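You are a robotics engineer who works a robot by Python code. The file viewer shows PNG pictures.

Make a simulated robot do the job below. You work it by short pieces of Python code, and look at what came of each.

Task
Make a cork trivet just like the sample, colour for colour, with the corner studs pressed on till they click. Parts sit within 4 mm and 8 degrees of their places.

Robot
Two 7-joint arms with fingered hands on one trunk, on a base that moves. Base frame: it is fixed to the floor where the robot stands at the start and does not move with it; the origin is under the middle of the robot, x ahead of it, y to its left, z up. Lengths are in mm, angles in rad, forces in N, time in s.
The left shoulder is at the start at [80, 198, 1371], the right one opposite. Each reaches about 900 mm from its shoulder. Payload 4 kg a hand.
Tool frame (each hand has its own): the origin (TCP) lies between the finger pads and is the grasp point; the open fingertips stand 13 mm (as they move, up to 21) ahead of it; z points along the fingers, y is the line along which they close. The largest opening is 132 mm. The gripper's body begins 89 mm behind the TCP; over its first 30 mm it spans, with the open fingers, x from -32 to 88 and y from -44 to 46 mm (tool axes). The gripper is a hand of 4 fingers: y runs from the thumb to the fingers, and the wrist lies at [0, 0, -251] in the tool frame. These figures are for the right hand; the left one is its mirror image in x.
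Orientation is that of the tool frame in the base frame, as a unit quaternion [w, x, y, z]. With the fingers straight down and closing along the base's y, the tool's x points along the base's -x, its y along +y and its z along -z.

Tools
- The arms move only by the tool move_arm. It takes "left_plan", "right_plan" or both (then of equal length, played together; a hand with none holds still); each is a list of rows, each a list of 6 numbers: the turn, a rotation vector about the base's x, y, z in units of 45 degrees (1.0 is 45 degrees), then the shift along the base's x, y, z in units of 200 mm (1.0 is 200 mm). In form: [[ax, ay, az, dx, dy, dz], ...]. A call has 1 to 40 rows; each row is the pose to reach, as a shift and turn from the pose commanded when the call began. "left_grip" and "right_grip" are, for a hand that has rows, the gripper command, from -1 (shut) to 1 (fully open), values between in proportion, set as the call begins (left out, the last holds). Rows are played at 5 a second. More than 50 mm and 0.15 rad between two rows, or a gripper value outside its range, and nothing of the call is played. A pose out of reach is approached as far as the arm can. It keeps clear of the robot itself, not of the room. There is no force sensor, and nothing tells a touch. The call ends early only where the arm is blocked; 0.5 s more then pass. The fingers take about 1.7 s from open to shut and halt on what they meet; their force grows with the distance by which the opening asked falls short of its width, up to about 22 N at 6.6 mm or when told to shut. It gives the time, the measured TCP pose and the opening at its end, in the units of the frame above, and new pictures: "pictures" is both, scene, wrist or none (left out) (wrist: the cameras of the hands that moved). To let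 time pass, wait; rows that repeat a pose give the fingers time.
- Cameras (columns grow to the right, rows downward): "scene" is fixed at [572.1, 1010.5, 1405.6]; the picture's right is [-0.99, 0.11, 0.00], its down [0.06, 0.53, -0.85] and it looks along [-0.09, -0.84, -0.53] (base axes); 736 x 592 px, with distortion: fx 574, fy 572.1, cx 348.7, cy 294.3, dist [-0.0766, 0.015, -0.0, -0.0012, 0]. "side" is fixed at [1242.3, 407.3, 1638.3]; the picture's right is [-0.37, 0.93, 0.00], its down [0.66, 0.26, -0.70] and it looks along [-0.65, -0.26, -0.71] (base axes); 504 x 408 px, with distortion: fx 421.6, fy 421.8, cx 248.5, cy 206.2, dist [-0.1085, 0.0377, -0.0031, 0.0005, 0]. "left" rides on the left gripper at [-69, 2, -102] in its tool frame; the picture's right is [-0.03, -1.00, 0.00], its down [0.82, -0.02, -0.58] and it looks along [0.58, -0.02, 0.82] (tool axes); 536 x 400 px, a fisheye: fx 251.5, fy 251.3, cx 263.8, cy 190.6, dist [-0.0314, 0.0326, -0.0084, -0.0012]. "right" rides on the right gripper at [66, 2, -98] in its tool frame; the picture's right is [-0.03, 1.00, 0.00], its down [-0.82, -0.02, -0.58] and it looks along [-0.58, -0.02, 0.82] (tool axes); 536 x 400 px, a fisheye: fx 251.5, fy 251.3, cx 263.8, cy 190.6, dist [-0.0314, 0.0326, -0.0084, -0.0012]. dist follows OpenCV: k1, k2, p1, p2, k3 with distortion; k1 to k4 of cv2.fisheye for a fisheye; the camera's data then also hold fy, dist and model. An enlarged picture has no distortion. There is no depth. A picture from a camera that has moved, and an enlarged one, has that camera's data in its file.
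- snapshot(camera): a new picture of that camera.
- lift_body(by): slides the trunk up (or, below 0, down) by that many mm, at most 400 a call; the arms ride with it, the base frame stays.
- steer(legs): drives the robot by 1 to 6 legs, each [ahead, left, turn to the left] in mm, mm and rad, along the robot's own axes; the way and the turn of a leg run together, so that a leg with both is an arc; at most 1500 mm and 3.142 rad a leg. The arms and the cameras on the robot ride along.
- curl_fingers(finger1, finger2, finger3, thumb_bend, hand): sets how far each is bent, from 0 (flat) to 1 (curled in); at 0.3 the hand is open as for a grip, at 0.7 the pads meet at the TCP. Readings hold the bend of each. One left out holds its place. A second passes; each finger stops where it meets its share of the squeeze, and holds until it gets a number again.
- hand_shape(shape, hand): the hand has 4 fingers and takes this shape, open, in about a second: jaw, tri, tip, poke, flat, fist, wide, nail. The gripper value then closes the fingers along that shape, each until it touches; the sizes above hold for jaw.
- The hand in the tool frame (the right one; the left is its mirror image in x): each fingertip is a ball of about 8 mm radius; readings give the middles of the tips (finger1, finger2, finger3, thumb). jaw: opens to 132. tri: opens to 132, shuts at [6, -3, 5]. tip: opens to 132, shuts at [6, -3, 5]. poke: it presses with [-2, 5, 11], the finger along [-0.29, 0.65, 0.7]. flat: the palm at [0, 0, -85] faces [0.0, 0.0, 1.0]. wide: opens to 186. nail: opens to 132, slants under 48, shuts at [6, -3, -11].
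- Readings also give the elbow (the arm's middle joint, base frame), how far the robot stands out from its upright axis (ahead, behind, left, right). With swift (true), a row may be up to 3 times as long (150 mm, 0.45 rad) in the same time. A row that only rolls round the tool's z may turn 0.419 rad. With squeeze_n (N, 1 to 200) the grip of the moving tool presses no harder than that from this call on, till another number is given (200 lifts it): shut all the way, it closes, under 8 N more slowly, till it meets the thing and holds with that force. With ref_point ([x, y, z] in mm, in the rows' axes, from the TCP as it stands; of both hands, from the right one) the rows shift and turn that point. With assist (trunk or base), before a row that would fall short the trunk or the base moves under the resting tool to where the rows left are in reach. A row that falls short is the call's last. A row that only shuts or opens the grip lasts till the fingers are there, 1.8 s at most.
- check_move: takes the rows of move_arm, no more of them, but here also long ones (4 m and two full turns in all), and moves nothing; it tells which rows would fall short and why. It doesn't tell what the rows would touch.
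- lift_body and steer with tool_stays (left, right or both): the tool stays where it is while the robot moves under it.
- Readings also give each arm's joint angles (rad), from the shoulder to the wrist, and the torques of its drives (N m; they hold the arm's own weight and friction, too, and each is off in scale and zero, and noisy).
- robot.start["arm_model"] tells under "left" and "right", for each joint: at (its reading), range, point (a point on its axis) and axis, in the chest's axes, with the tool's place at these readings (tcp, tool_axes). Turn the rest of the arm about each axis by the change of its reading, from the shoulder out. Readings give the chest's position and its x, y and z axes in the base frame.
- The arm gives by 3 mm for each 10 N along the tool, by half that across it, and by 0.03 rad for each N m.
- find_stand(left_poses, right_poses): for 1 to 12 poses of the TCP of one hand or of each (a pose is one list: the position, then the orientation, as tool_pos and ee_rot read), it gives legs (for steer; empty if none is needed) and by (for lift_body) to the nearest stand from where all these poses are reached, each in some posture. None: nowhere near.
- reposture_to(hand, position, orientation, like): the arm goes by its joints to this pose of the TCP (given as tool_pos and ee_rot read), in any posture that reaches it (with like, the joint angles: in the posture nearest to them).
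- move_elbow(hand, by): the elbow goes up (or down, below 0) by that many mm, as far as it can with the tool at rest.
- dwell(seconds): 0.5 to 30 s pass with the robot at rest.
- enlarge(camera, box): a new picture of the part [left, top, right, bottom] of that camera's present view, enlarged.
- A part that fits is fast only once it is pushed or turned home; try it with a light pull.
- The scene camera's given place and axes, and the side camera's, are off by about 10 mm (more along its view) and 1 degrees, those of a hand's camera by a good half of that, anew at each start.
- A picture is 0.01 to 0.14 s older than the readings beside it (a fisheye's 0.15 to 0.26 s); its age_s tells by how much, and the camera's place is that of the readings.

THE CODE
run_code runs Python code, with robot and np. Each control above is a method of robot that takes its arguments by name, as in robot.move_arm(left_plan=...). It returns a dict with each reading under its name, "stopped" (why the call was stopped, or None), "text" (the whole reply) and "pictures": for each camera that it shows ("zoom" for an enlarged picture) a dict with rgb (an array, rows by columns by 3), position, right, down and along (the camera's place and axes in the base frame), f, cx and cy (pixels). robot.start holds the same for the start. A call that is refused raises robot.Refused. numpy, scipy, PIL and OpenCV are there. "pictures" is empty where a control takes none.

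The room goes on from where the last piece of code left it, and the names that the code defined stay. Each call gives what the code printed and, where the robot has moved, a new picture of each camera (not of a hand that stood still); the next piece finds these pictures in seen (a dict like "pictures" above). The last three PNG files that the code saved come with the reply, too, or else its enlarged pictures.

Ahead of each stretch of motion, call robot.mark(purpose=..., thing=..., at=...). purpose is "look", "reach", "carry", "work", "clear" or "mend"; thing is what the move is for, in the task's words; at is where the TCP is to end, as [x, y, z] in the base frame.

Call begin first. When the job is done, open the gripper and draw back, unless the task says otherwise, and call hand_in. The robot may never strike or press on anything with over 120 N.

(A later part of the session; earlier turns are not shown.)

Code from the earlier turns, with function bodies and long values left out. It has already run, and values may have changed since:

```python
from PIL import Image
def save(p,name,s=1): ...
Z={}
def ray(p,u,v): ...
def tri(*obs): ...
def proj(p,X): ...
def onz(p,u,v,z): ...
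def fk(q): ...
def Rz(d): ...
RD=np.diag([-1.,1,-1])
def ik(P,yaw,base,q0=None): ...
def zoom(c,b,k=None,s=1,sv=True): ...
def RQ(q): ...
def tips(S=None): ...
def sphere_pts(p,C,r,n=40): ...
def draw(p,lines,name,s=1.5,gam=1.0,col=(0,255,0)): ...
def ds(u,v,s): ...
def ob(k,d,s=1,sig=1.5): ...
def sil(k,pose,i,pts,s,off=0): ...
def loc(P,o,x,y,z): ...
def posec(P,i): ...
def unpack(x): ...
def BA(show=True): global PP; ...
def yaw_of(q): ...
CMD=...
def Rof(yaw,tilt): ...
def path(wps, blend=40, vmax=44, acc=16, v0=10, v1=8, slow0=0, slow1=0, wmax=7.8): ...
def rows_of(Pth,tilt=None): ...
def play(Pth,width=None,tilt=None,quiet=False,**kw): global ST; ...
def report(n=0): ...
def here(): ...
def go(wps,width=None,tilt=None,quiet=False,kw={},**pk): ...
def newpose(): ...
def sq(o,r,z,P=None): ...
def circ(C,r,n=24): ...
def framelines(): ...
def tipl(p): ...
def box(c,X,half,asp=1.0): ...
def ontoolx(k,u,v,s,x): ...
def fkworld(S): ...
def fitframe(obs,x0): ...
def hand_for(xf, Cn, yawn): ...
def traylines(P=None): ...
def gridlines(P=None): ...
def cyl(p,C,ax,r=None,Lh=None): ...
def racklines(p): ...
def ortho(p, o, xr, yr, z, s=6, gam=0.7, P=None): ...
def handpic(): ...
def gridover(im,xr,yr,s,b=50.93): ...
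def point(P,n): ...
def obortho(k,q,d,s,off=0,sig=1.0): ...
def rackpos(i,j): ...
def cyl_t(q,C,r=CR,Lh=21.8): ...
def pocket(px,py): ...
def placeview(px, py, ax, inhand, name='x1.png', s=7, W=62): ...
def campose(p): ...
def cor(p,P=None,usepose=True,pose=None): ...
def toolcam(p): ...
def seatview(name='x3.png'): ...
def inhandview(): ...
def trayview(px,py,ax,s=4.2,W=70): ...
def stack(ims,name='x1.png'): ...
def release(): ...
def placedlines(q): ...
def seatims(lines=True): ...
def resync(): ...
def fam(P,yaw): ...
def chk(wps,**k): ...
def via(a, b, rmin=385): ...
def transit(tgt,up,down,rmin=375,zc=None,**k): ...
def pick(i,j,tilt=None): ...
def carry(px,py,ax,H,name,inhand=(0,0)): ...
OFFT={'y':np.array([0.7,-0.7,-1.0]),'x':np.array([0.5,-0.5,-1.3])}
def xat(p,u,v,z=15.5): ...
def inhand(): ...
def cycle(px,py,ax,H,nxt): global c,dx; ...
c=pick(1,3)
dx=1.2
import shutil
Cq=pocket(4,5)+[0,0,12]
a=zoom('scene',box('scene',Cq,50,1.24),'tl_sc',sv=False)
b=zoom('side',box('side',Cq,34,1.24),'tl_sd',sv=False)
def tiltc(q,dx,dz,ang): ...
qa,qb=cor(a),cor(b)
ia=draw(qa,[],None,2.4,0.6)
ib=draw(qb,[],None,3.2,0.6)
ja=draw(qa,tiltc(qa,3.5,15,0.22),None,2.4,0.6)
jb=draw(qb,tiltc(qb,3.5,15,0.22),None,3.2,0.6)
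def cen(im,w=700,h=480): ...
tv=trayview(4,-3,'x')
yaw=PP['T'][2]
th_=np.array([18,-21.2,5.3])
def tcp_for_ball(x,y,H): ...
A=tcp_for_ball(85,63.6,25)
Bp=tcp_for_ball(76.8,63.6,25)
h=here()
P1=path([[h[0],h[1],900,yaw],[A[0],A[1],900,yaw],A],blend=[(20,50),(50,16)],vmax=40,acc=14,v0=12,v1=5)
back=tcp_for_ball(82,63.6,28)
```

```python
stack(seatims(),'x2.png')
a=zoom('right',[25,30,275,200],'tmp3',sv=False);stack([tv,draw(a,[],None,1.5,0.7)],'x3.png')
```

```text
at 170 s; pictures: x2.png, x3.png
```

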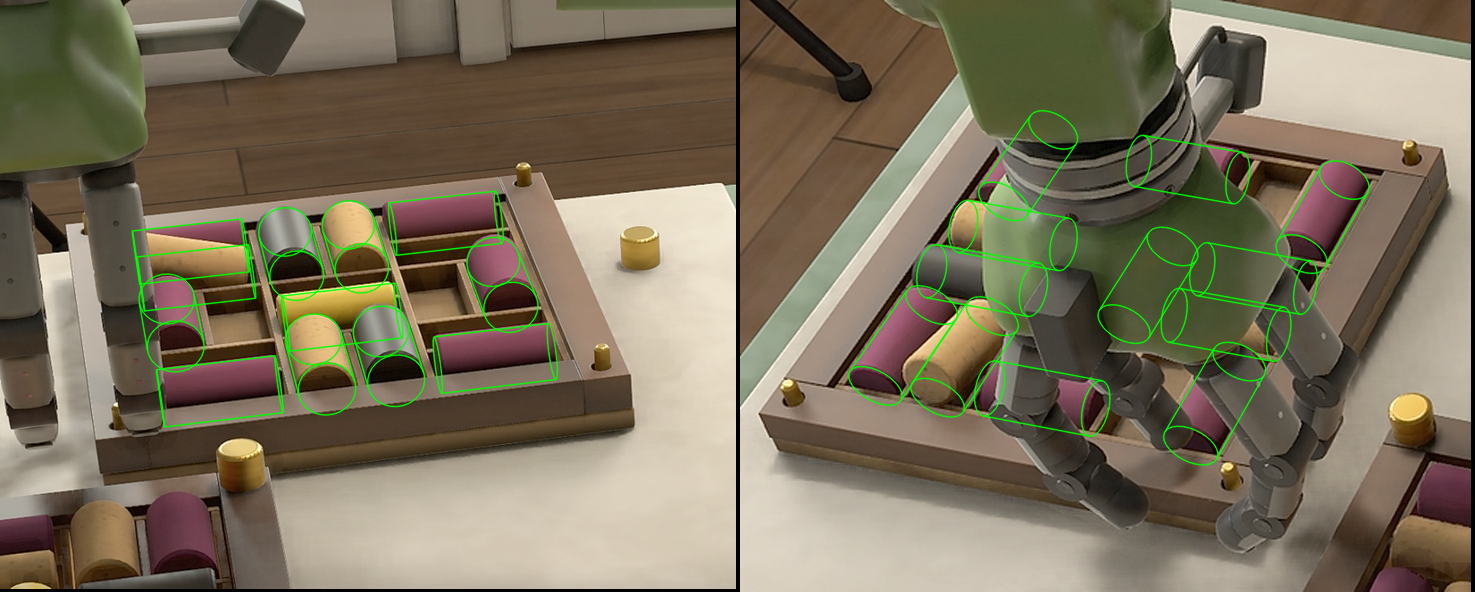

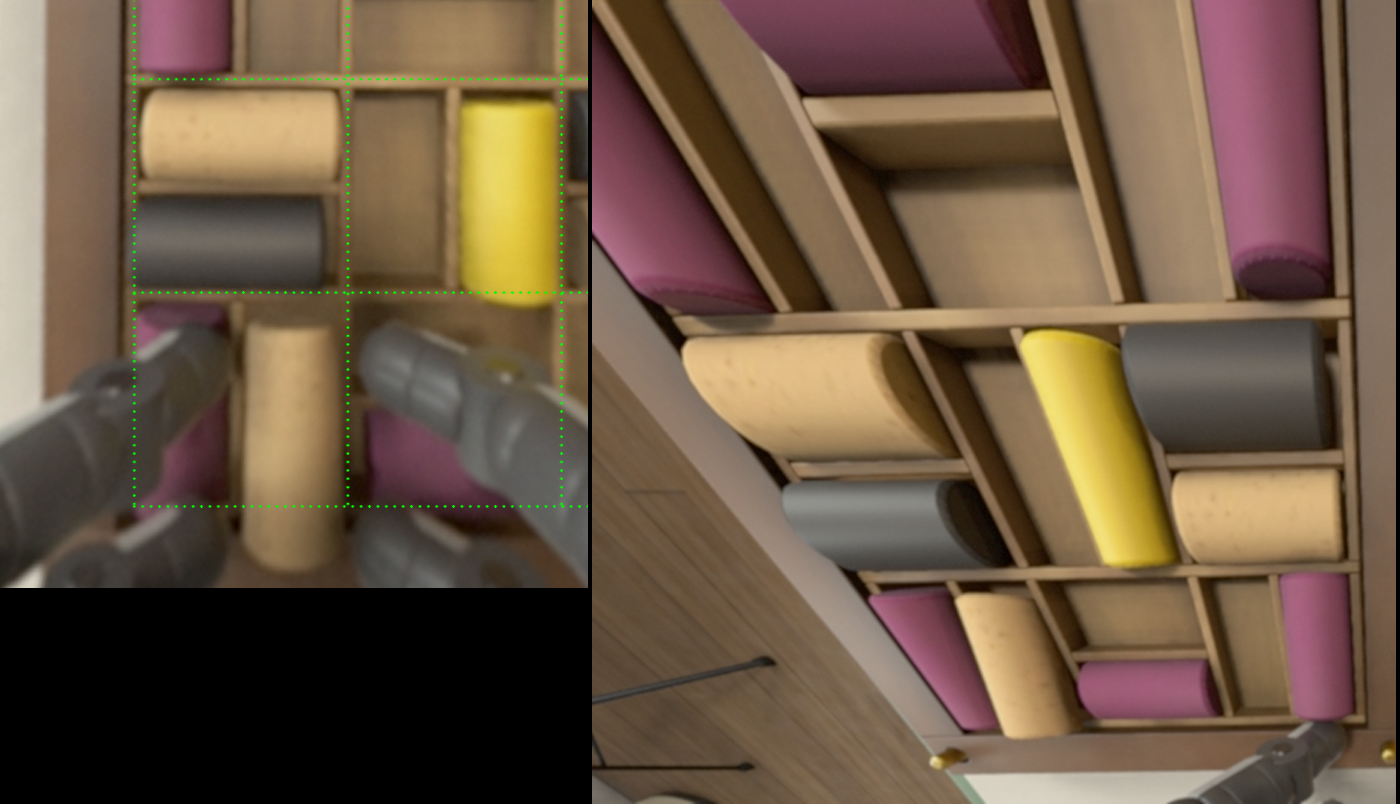

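```python
def tiltc(q,px,py,dx,dz,ang,dy=0):
    ax=Rz(PP['T'][2])@[np.cos(ang),0,np.sin(ang)];return cyl(q,pocket(px,py)+Rz(PP['T'][2])@[dx,dy,dz],ax,10.4,21.6)
Cq=pocket(4,-3)+[0,0,12]
a=zoom('scene',box('scene',Cq,50,1.24),'tl_sc',sv=False);b=zoom('side',box('side',Cq,34,1.24),'tl_sd',sv=False);qa,qb=cor(a),cor(b)
r_=Z['tmp3'];qr=cor(r_,pose=(CMD['p']-OFFT['x'],CMD['R']))
rows_=[]
for d_ in (1.0,3.0):
    rows_.append(np.hstack([cen(draw(qa,tiltc(qa,4,-3,d_,15.6,0.25),None,2.4,0.6),560,400),cen(draw(qb,tiltc(qb,4,-3,d_,15.6,0.25),None,3.2,0.6),500,400),draw(qr,tiltc(qr,4,-3,d_,15.6,0.25)+gridlines(),None,3,0.6)[1120:1520,560:1160]]))
Image.fromarray(np.vstack(rows_)).save('x1.png')
```

```text
at 170 s; pictures: x1.png
```

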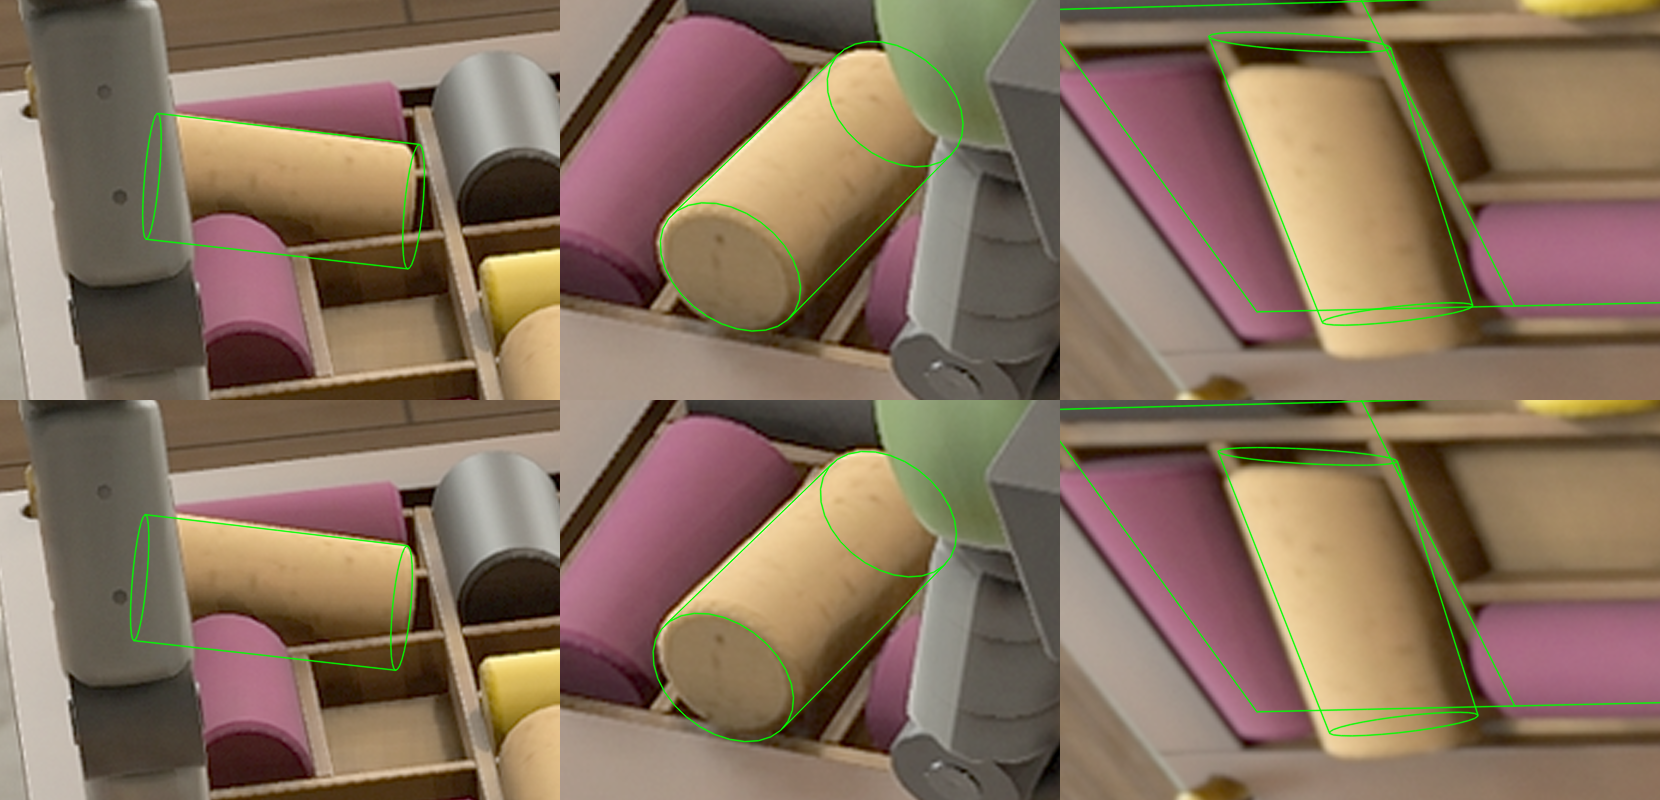

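```python
A=tcp_for_ball(86,-38.1,26);Bp=tcp_for_ball(76.6,-38.1,26);h=here()
robot.mark(purpose='mend',thing='natural cork',at=[float(v) for v in Bp[:3]])
P1=path([[h[0]+3,h[1],890,yaw],[A[0],A[1],890,yaw],A],blend=[(14,25),(35,14)],vmax=36,acc=14,v0=10,v1=5)
back=tcp_for_ball(82,-38.1,29)
play(np.vstack([P1,[A+(Bp-A)*f for f in (0.4,0.72,1,1)],back]))
stack(seatims(),'x2.png')
```

```text
t 172.2 rows 10 pos [755.3, -200.3, 875.6] err [-2.6  0.5  0.6] rot err mrad [-0.  2.  2.] w 27.0 stopped None
   tips [[18.0, 21.8, 6.5], [-18.8, 21.7, 5.7], [-18.3, -20.9, 5.3], [18.0, -21.6, 4.1]] q [1.025, 0.38, 0.283, 1.1, 2.361, 2.203, 0.148]
at 172 s; pictures: scene, right, side, x2.png
```

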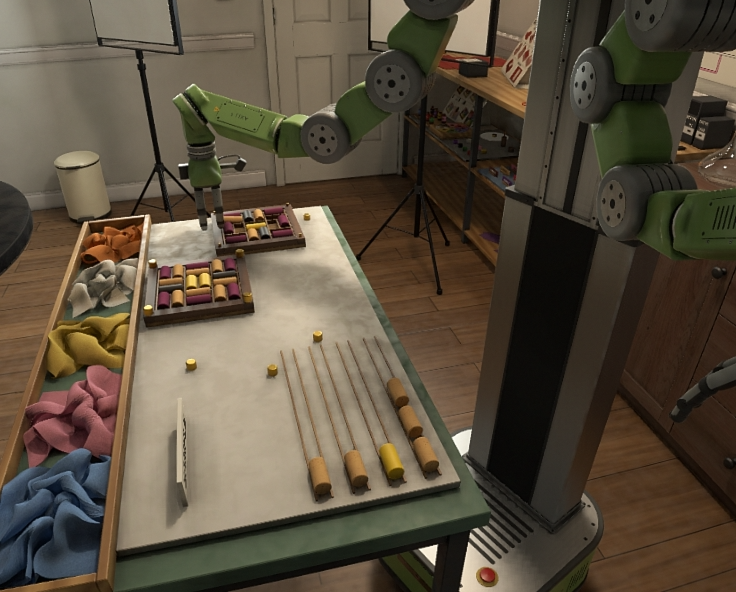

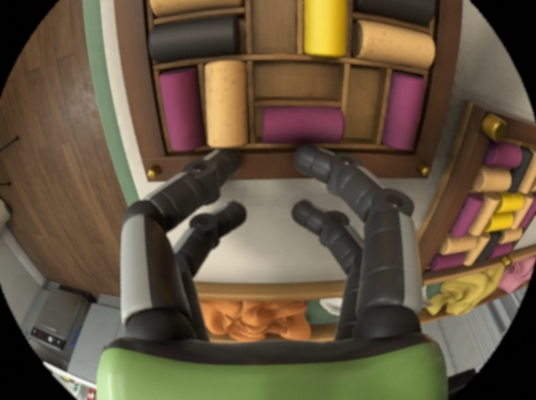

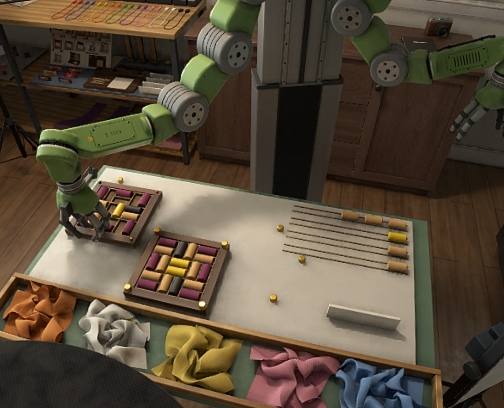

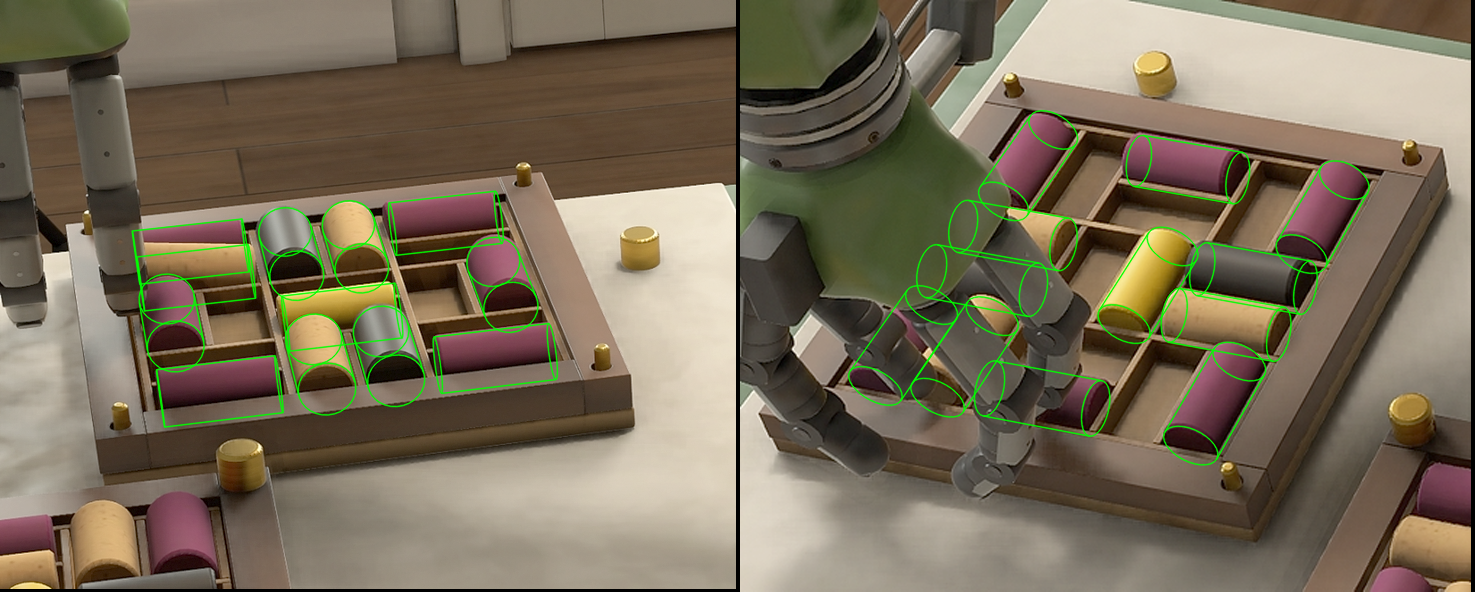

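```python
ST=robot.dwell(seconds=0.5);report()
a=zoom('right',[170,45,290,190],'tmp3',sv=False)
s_=zoom('scene',box('scene',Cq,50,1.24),'tl_sc',sv=False);qa=cor(s_)
stack([draw(a,[],None,1.3,0.7),cen(draw(qa,tiltc(qa,4,-3,0,10.5,0),None,2.4,0.6),900,690)])
```

```text
t 172.7 rows 0 pos [757.5, -200.9, 874.2] err [-0.4 -0.1 -0.8] rot err mrad [-0.  2.  2.] w 27.1 stopped None
   tips [[18.0, 21.8, 6.5], [-18.8, 21.7, 5.7], [-18.3, -20.9, 5.3], [18.0, -21.6, 4.1]] q [1.023, 0.382, 0.283, 1.1, 2.363, 2.201, 0.148]
at 173 s; pictures: scene, side, x1.png
```

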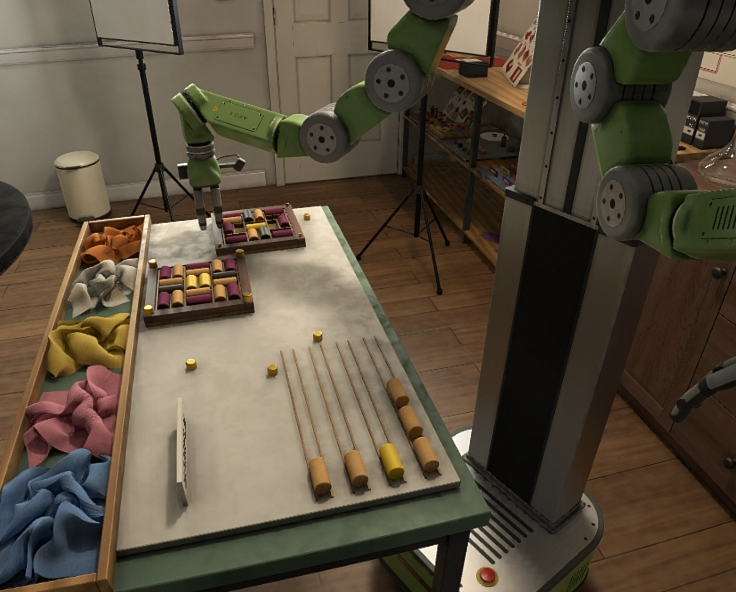

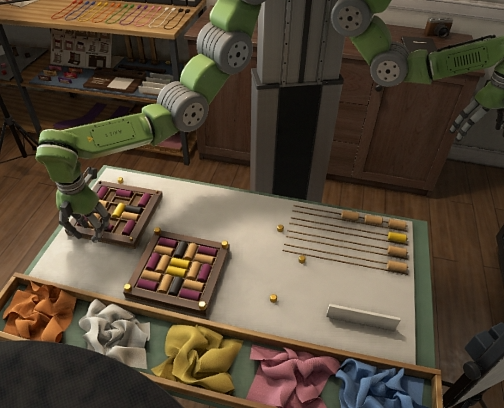

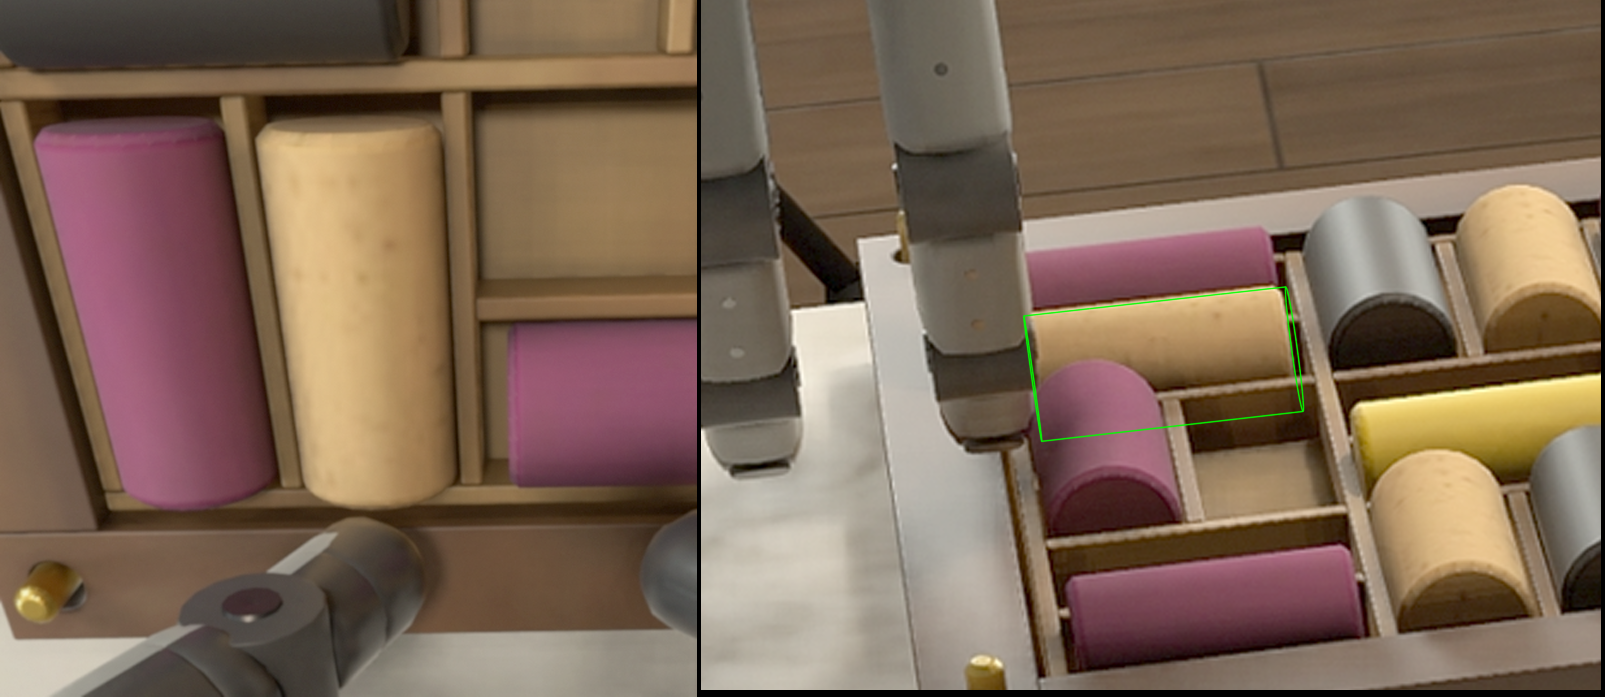

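```python
OFFR=np.array([0.0,-0.3,-0.3]);OFFT['y']=np.array([0.1,-1.0,-0.8]);OFFT['x']=np.array([-1.3,-1.1,-0.8])
c=pick(0,2);dx=inhand();stack([inhandview(),seatims()[1]],'x0.png')
cycle(3,0,'y',30.3,(0,3))
```

```text
pick 0 2 reading-wanted [0.  1.2 0.4] w 18.6 tips [ 15.5  16.5 -17.1 -17.8] q [-0.709, -0.105, 0.387, 1.571, 2.269, 2.347, 0.237]
   in hand dx -0.1 (edge 15, row 92)
place 3 0 reading-wanted [ 0.4  0.6 -1.6] w 18.5 t 183.9 q [1.075, 0.012, 0.681, 1.1, 2.337, 2.246, -1.496]
pick 0 3 reading-wanted [ 0.   2.6 -0.8] w 18.7 tips [ 17.   16.3 -16.9 -15. ] q [-0.775, 0.101, 0.323, 1.386, 2.313, 2.279, 0.342]
   in hand dx -0.1 (edge 16, row 92)
at 192 s; pictures: scene, right, side, x0.png, x1.png
```

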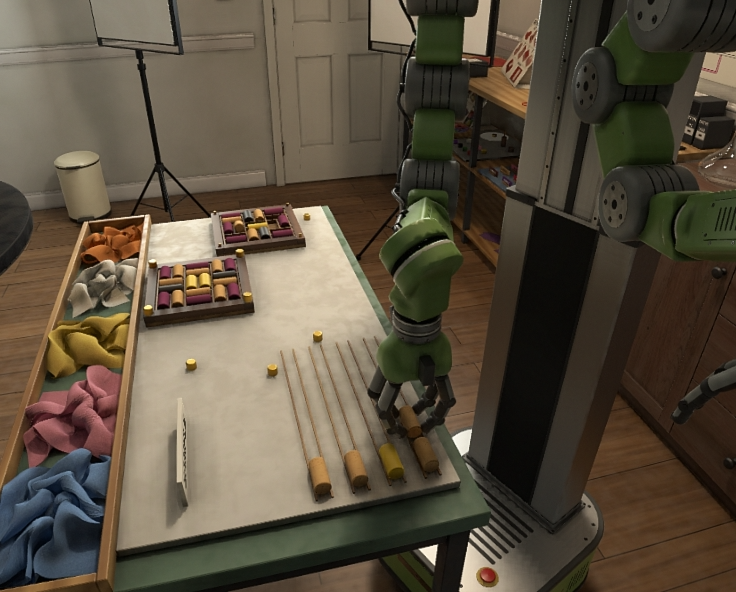

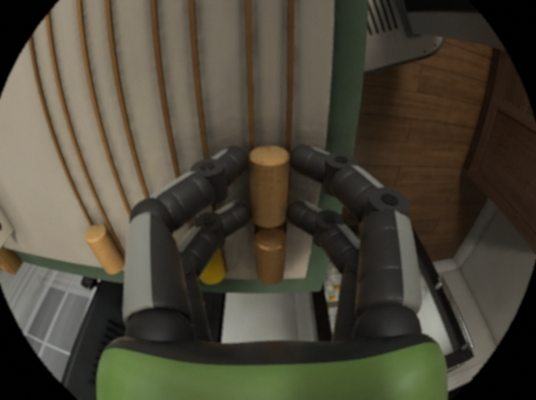

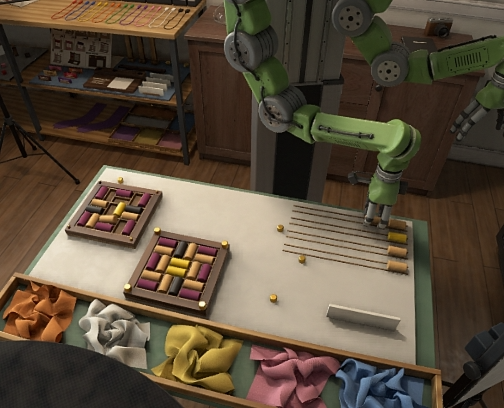

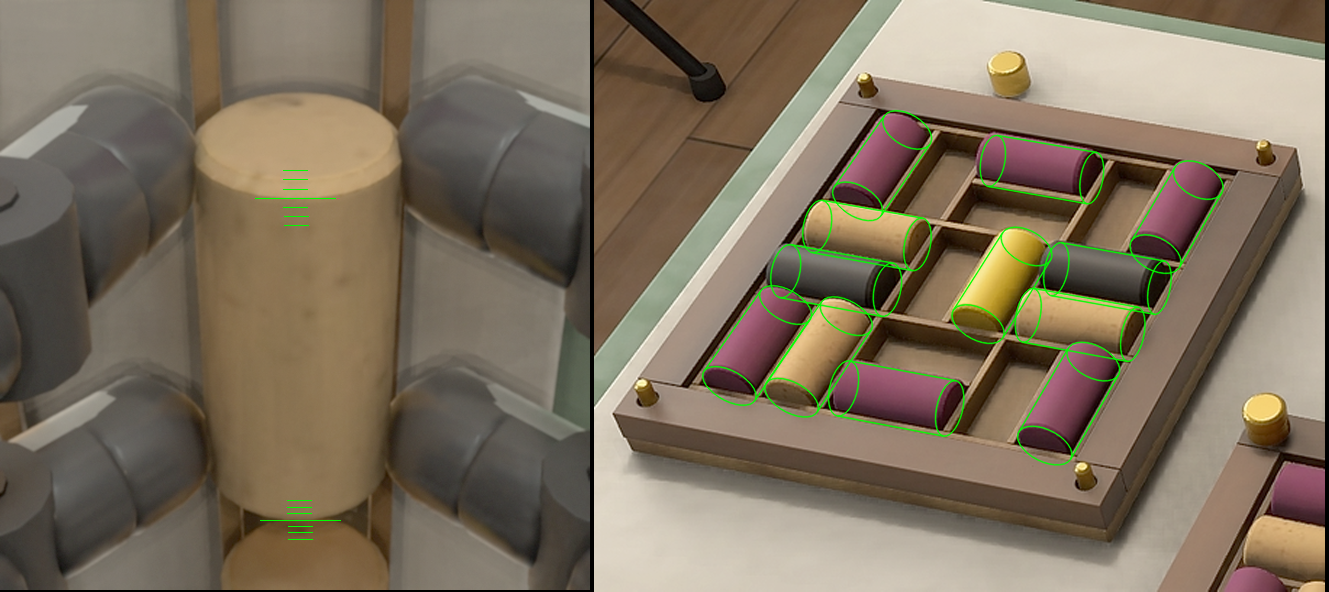

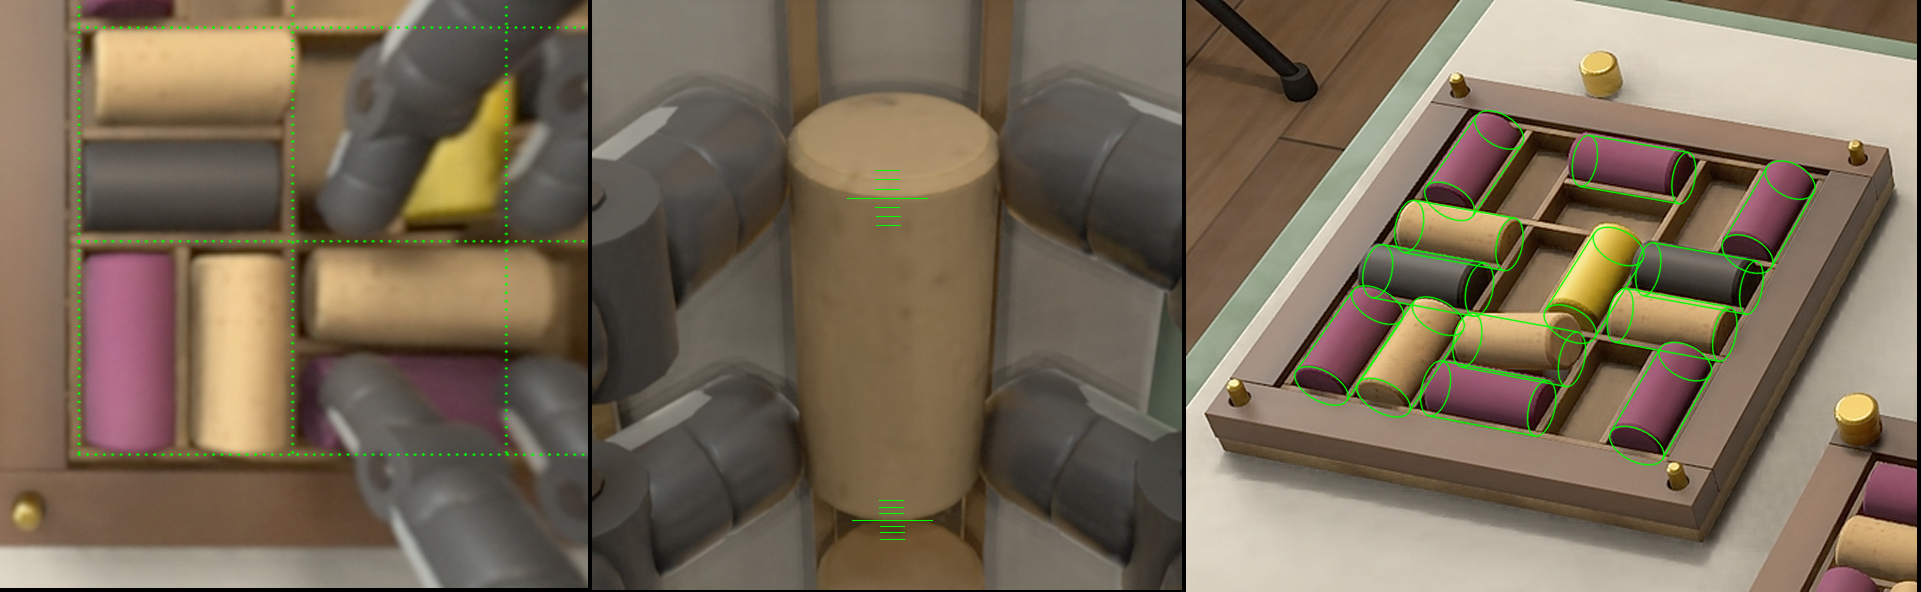

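```python
OFFT['y']=np.array([0.1,-1.4,-0.5])
carry(-3,0,'y',30.5,c,(dx-1.0,0));release();tv=trayview(-3,0,'y')
def tcp_for(x,y,H,yaw,tip,ax): return np.r_[loc(PP,'T',x,y,PP['hp'][0]+H)-Rz(yaw)@RD@np.array(tip)+OFFT[ax],yaw]
y9=PP['T'][2]+90;f1=[18,21.5,6]
A=tcp_for(38.1,34,29.5,y9,f1,'y');Bp=tcp_for(38.1,24.8,29.5,y9,f1,'y');back=tcp_for(38.1,31,34,y9,f1,'y');h=here()
robot.mark(purpose='mend',thing='natural cork',at=[float(v) for v in Bp[:3]])
P1=path([[h[0],h[1],900,y9],[A[0],A[1],900,y9],A],blend=[(18,40),(40,14)],vmax=36,acc=14,v0=12,v1=5)
play(np.vstack([P1,[A+(Bp-A)*f for f in (0.4,0.72,1,1)],back]))
stack([tv],'x0.png');stack(seatims(),'x2.png')
```

```text
place -3 0 reading-wanted [-1.1 -1.  -0.7] w 18.7 t 196.7 q [1.206, -0.23, 0.81, 1.246, 2.293, 2.307, -1.667]
t 200.6 rows 11 pos [708.1, -140.4, 881.4] err [-0.6  1.5  0.4] rot err mrad [-4.  1. -3.] w 26.5 stopped None
   tips [[18.7, 20.8, 6.3], [-17.6, 21.8, 6.2], [-17.5, -21.5, 6.0], [19.1, -21.4, 4.8]] q [0.955, -0.04, 0.714, 1.147, 2.302, 2.293, -1.407]
at 201 s; pictures: scene, right, side, x0.png, x2.png
```

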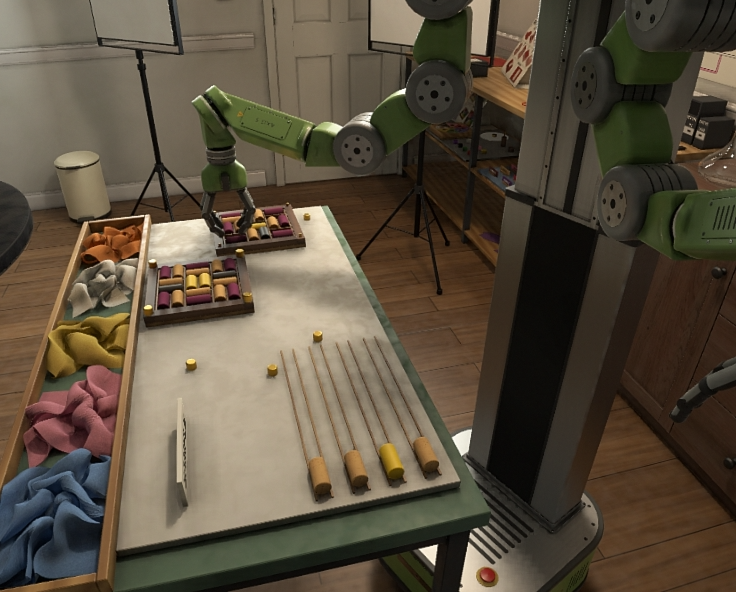

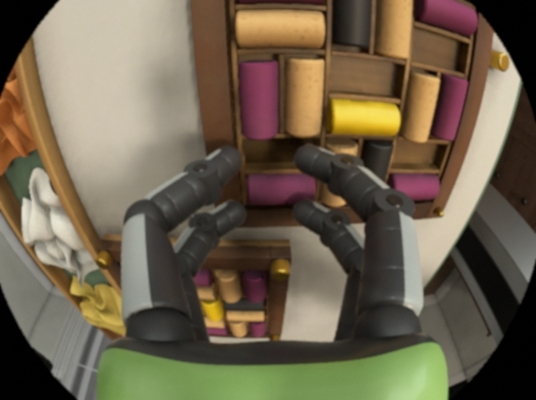

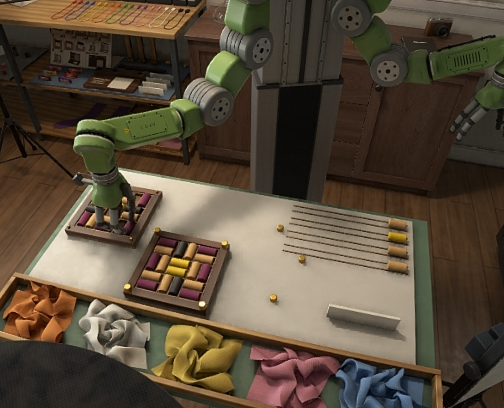

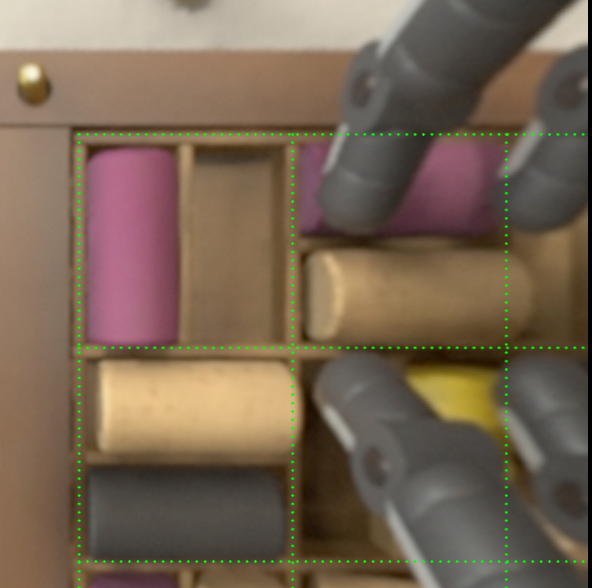

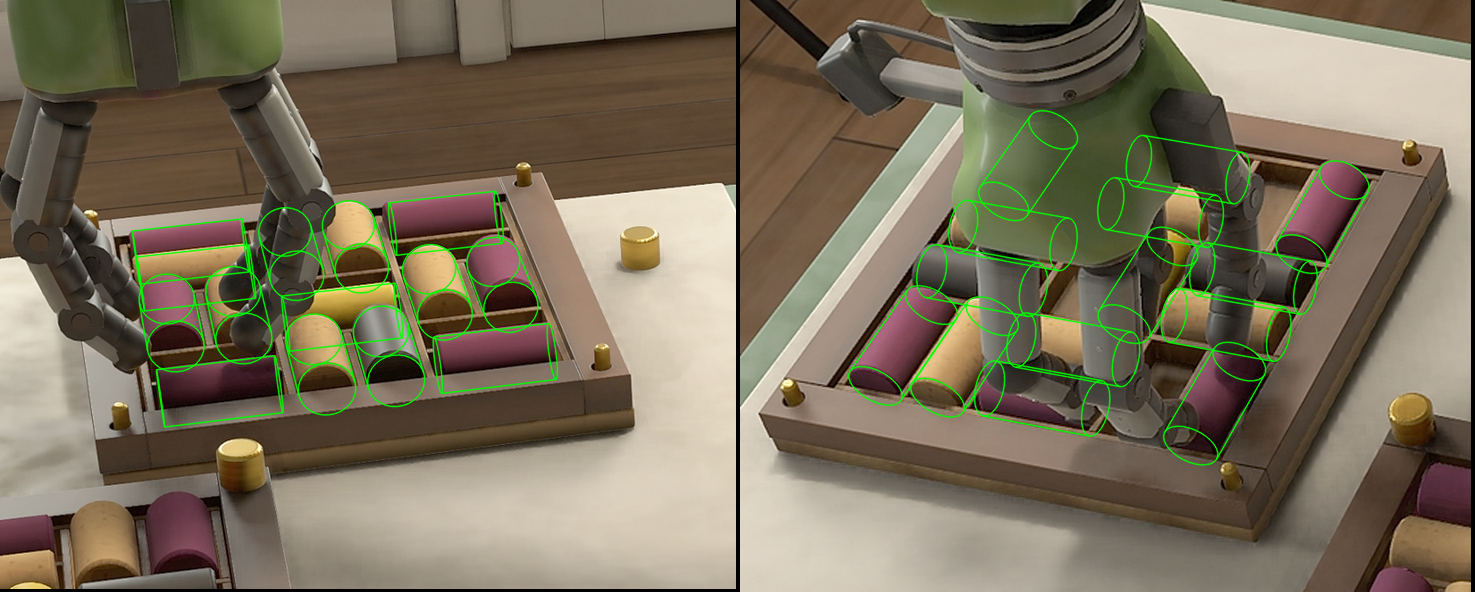

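```python
OFFT['x']=np.array([-1.5,-1.1,-0.5])
c=pick(3,4);dx=inhand()
cycle(4,3,'x',30.5,(2,4))
```

```text
pick 3 4 reading-wanted [0.4 0.5 0.7] w 18.1 tips [ 16.   16.4 -16.3 -17. ] q [-0.581, 0.635, 0.103, 0.841, 2.517, 1.925, 0.353]
   in hand dx -1.8 (edge 17, row 106)
place 4 3 reading-wanted [-1.3 -2.4 -0.4] w 18.1 t 211.4 q [0.995, 0.068, 0.454, 1.342, 2.244, 2.377, 0.061]
pick 2 4 reading-wanted [ 0.4  0.5 -0.9] w 18.1 tips [ 16.4  16.3 -17.9 -17.7] q [-0.656, 0.504, 0.162, 0.981, 2.463, 2.026, 0.379]
   in hand dx -1.4 (edge 15, row 103)
at 218 s; pictures: scene, right, side, x1.png
```

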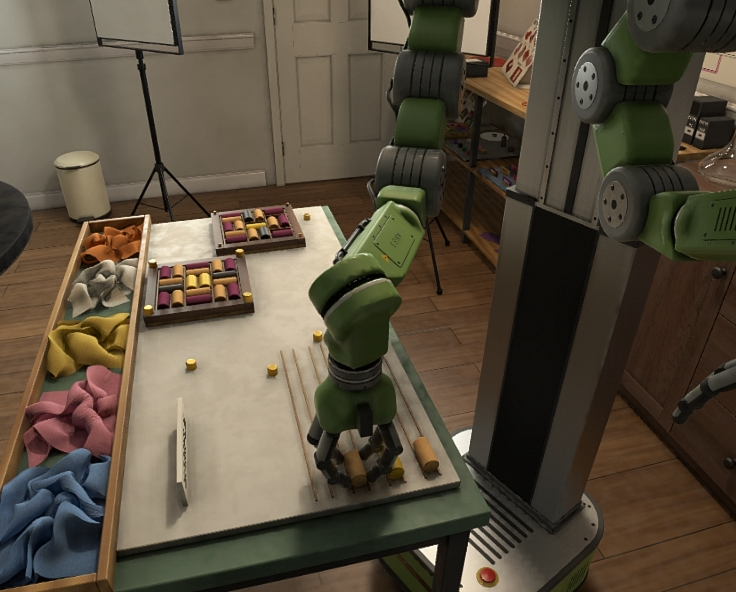

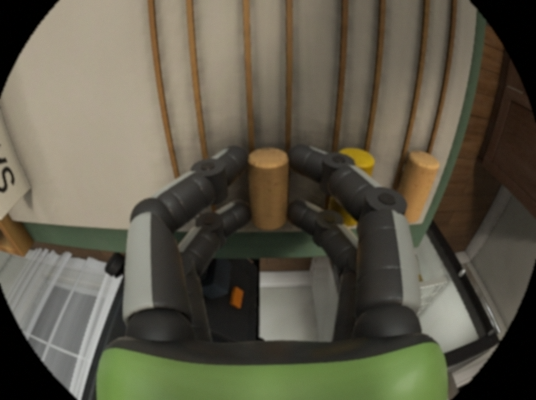

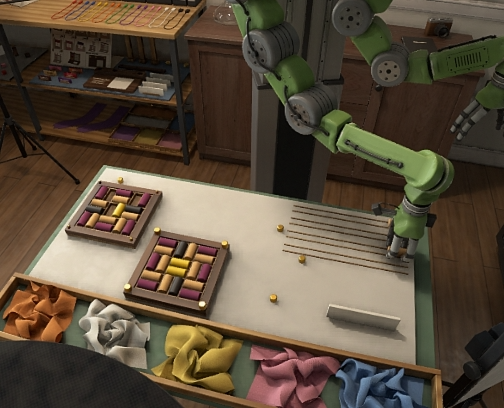

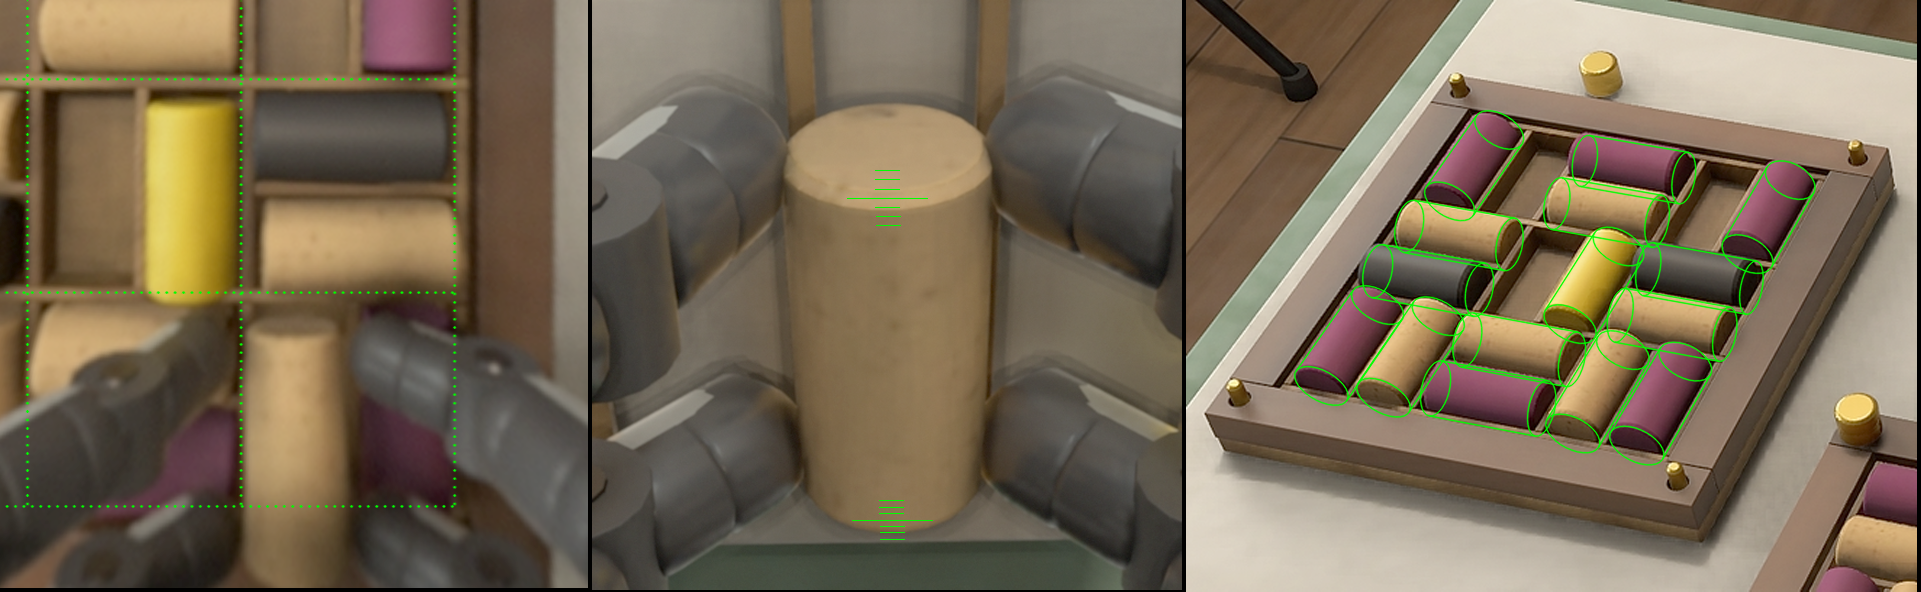

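```python
OFFR=np.array([0.0,0.7,-0.3]);OFFT['x']=np.array([-1.4,-0.8,-0.5])
cycle(-4,-3,'x',30.5,(1,4));shutil.copy('x1.png','x0.png')
cycle(0,-1,'x',30.5,(0,4))
```

```text
place -4 -3 reading-wanted [-1.9  0.9 -0.1] w 19.2 t 223.3 q [1.293, -0.042, 0.532, 1.388, 2.236, 2.396, -0.244]
pick 1 4 reading-wanted [-0.3  1.9 -0.3] w 18.9 tips [ 15.7  17.1 -15.6 -17.4] q [-0.738, 0.415, 0.195, 1.084, 2.423, 2.098, 0.421]
   in hand dx -0.0 (edge 35, row 91)
place 0 -1 reading-wanted [-2.1 -1.4 -1. ] w 18.6 t 236.1 q [1.157, 0.037, 0.475, 1.356, 2.239, 2.384, -0.106]
pick 0 4 reading-wanted [-1.   1.5  0.5] w 18.9 tips [ 16.2  16.2 -17.2 -16.7] q [-0.826, 0.339, 0.218, 1.18, 2.391, 2.157, 0.469]
   in hand dx 0.8 (edge 15, row 84)
at 244 s; pictures: scene, right, side, x0.png, x1.png
```

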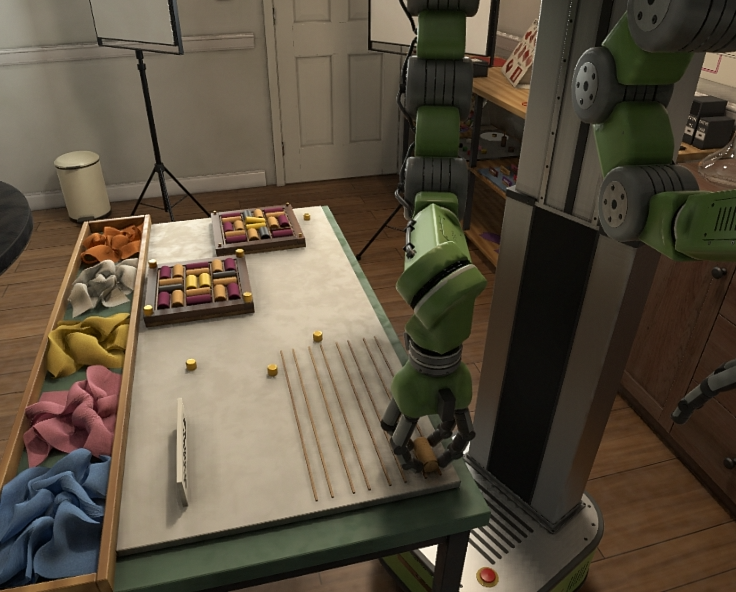

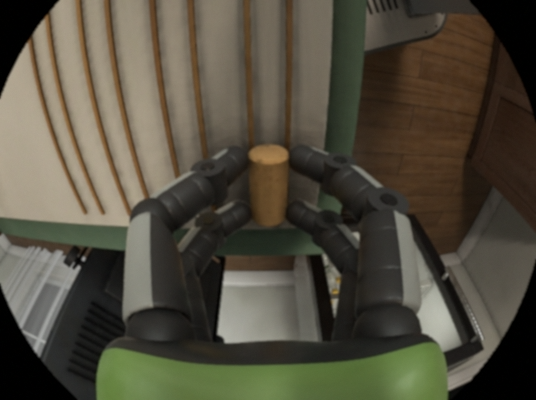

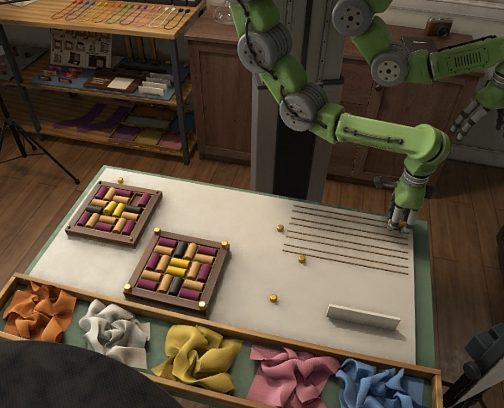

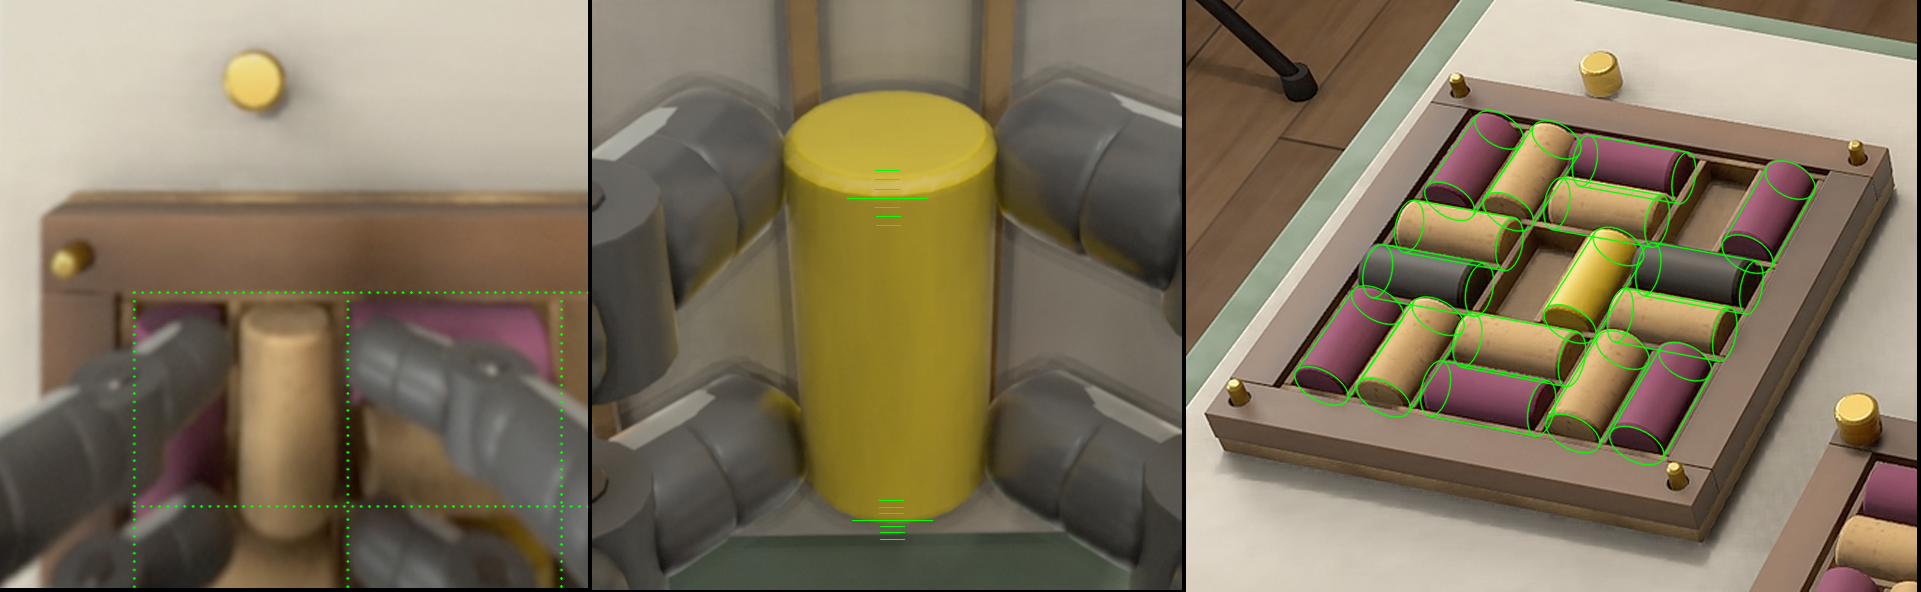

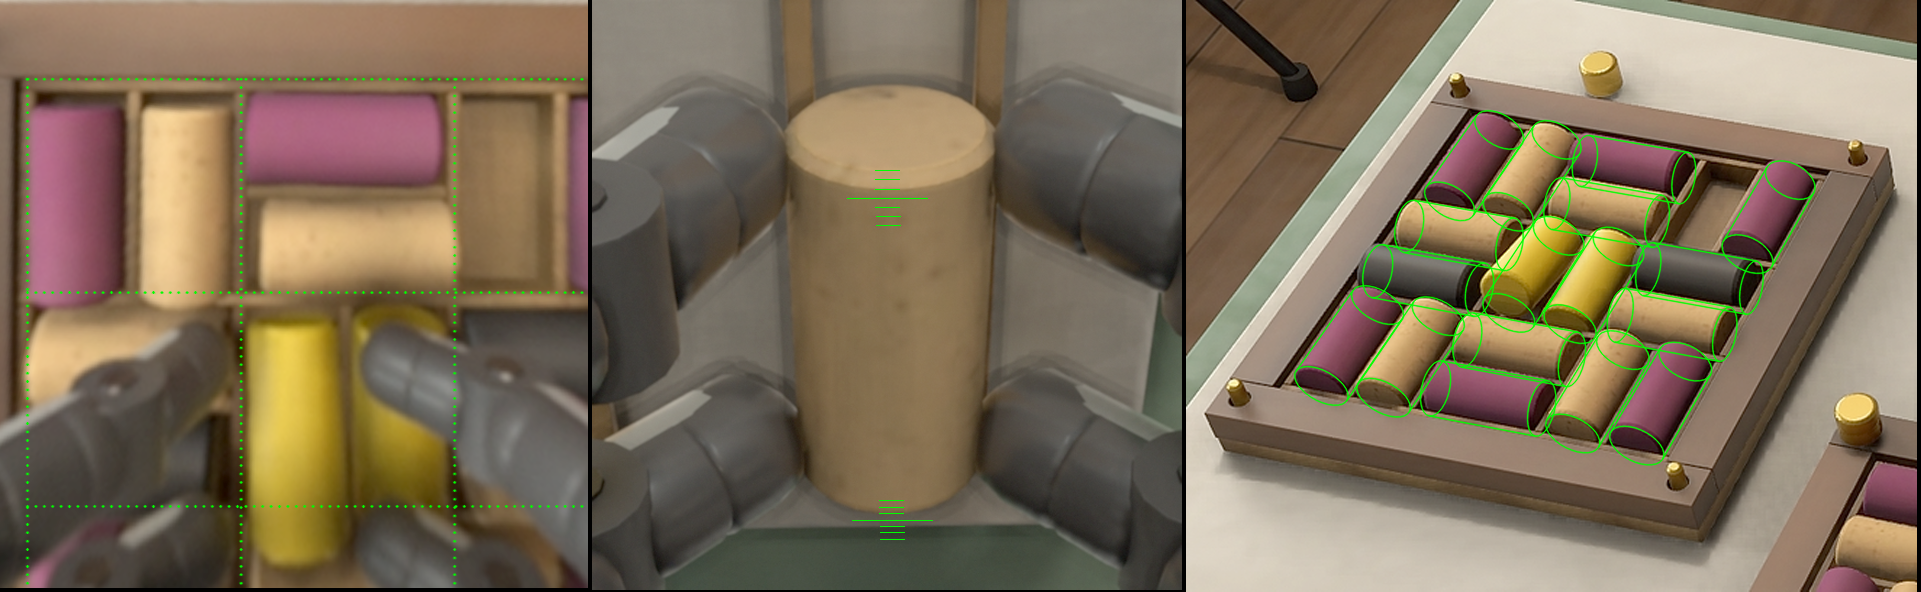

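```python
Cq=pocket(0,-1)+[0,0,14]
a=zoom('scene',box('scene',Cq,50,1.24),'tl_sc',sv=False);b=zoom('side',box('side',Cq,34,1.24),'tl_sd',sv=False);qa,qb=cor(a),cor(b)
stack([cen(draw(qa,tiltc(qa,0,-1,1,15.6,0.25),None,2.4,0.6),700,480),cen(draw(qb,tiltc(qb,0,-1,1,15.6,0.25),None,3.2,0.6),600,480)])
```

```text
at 244 s; pictures: x1.png
```

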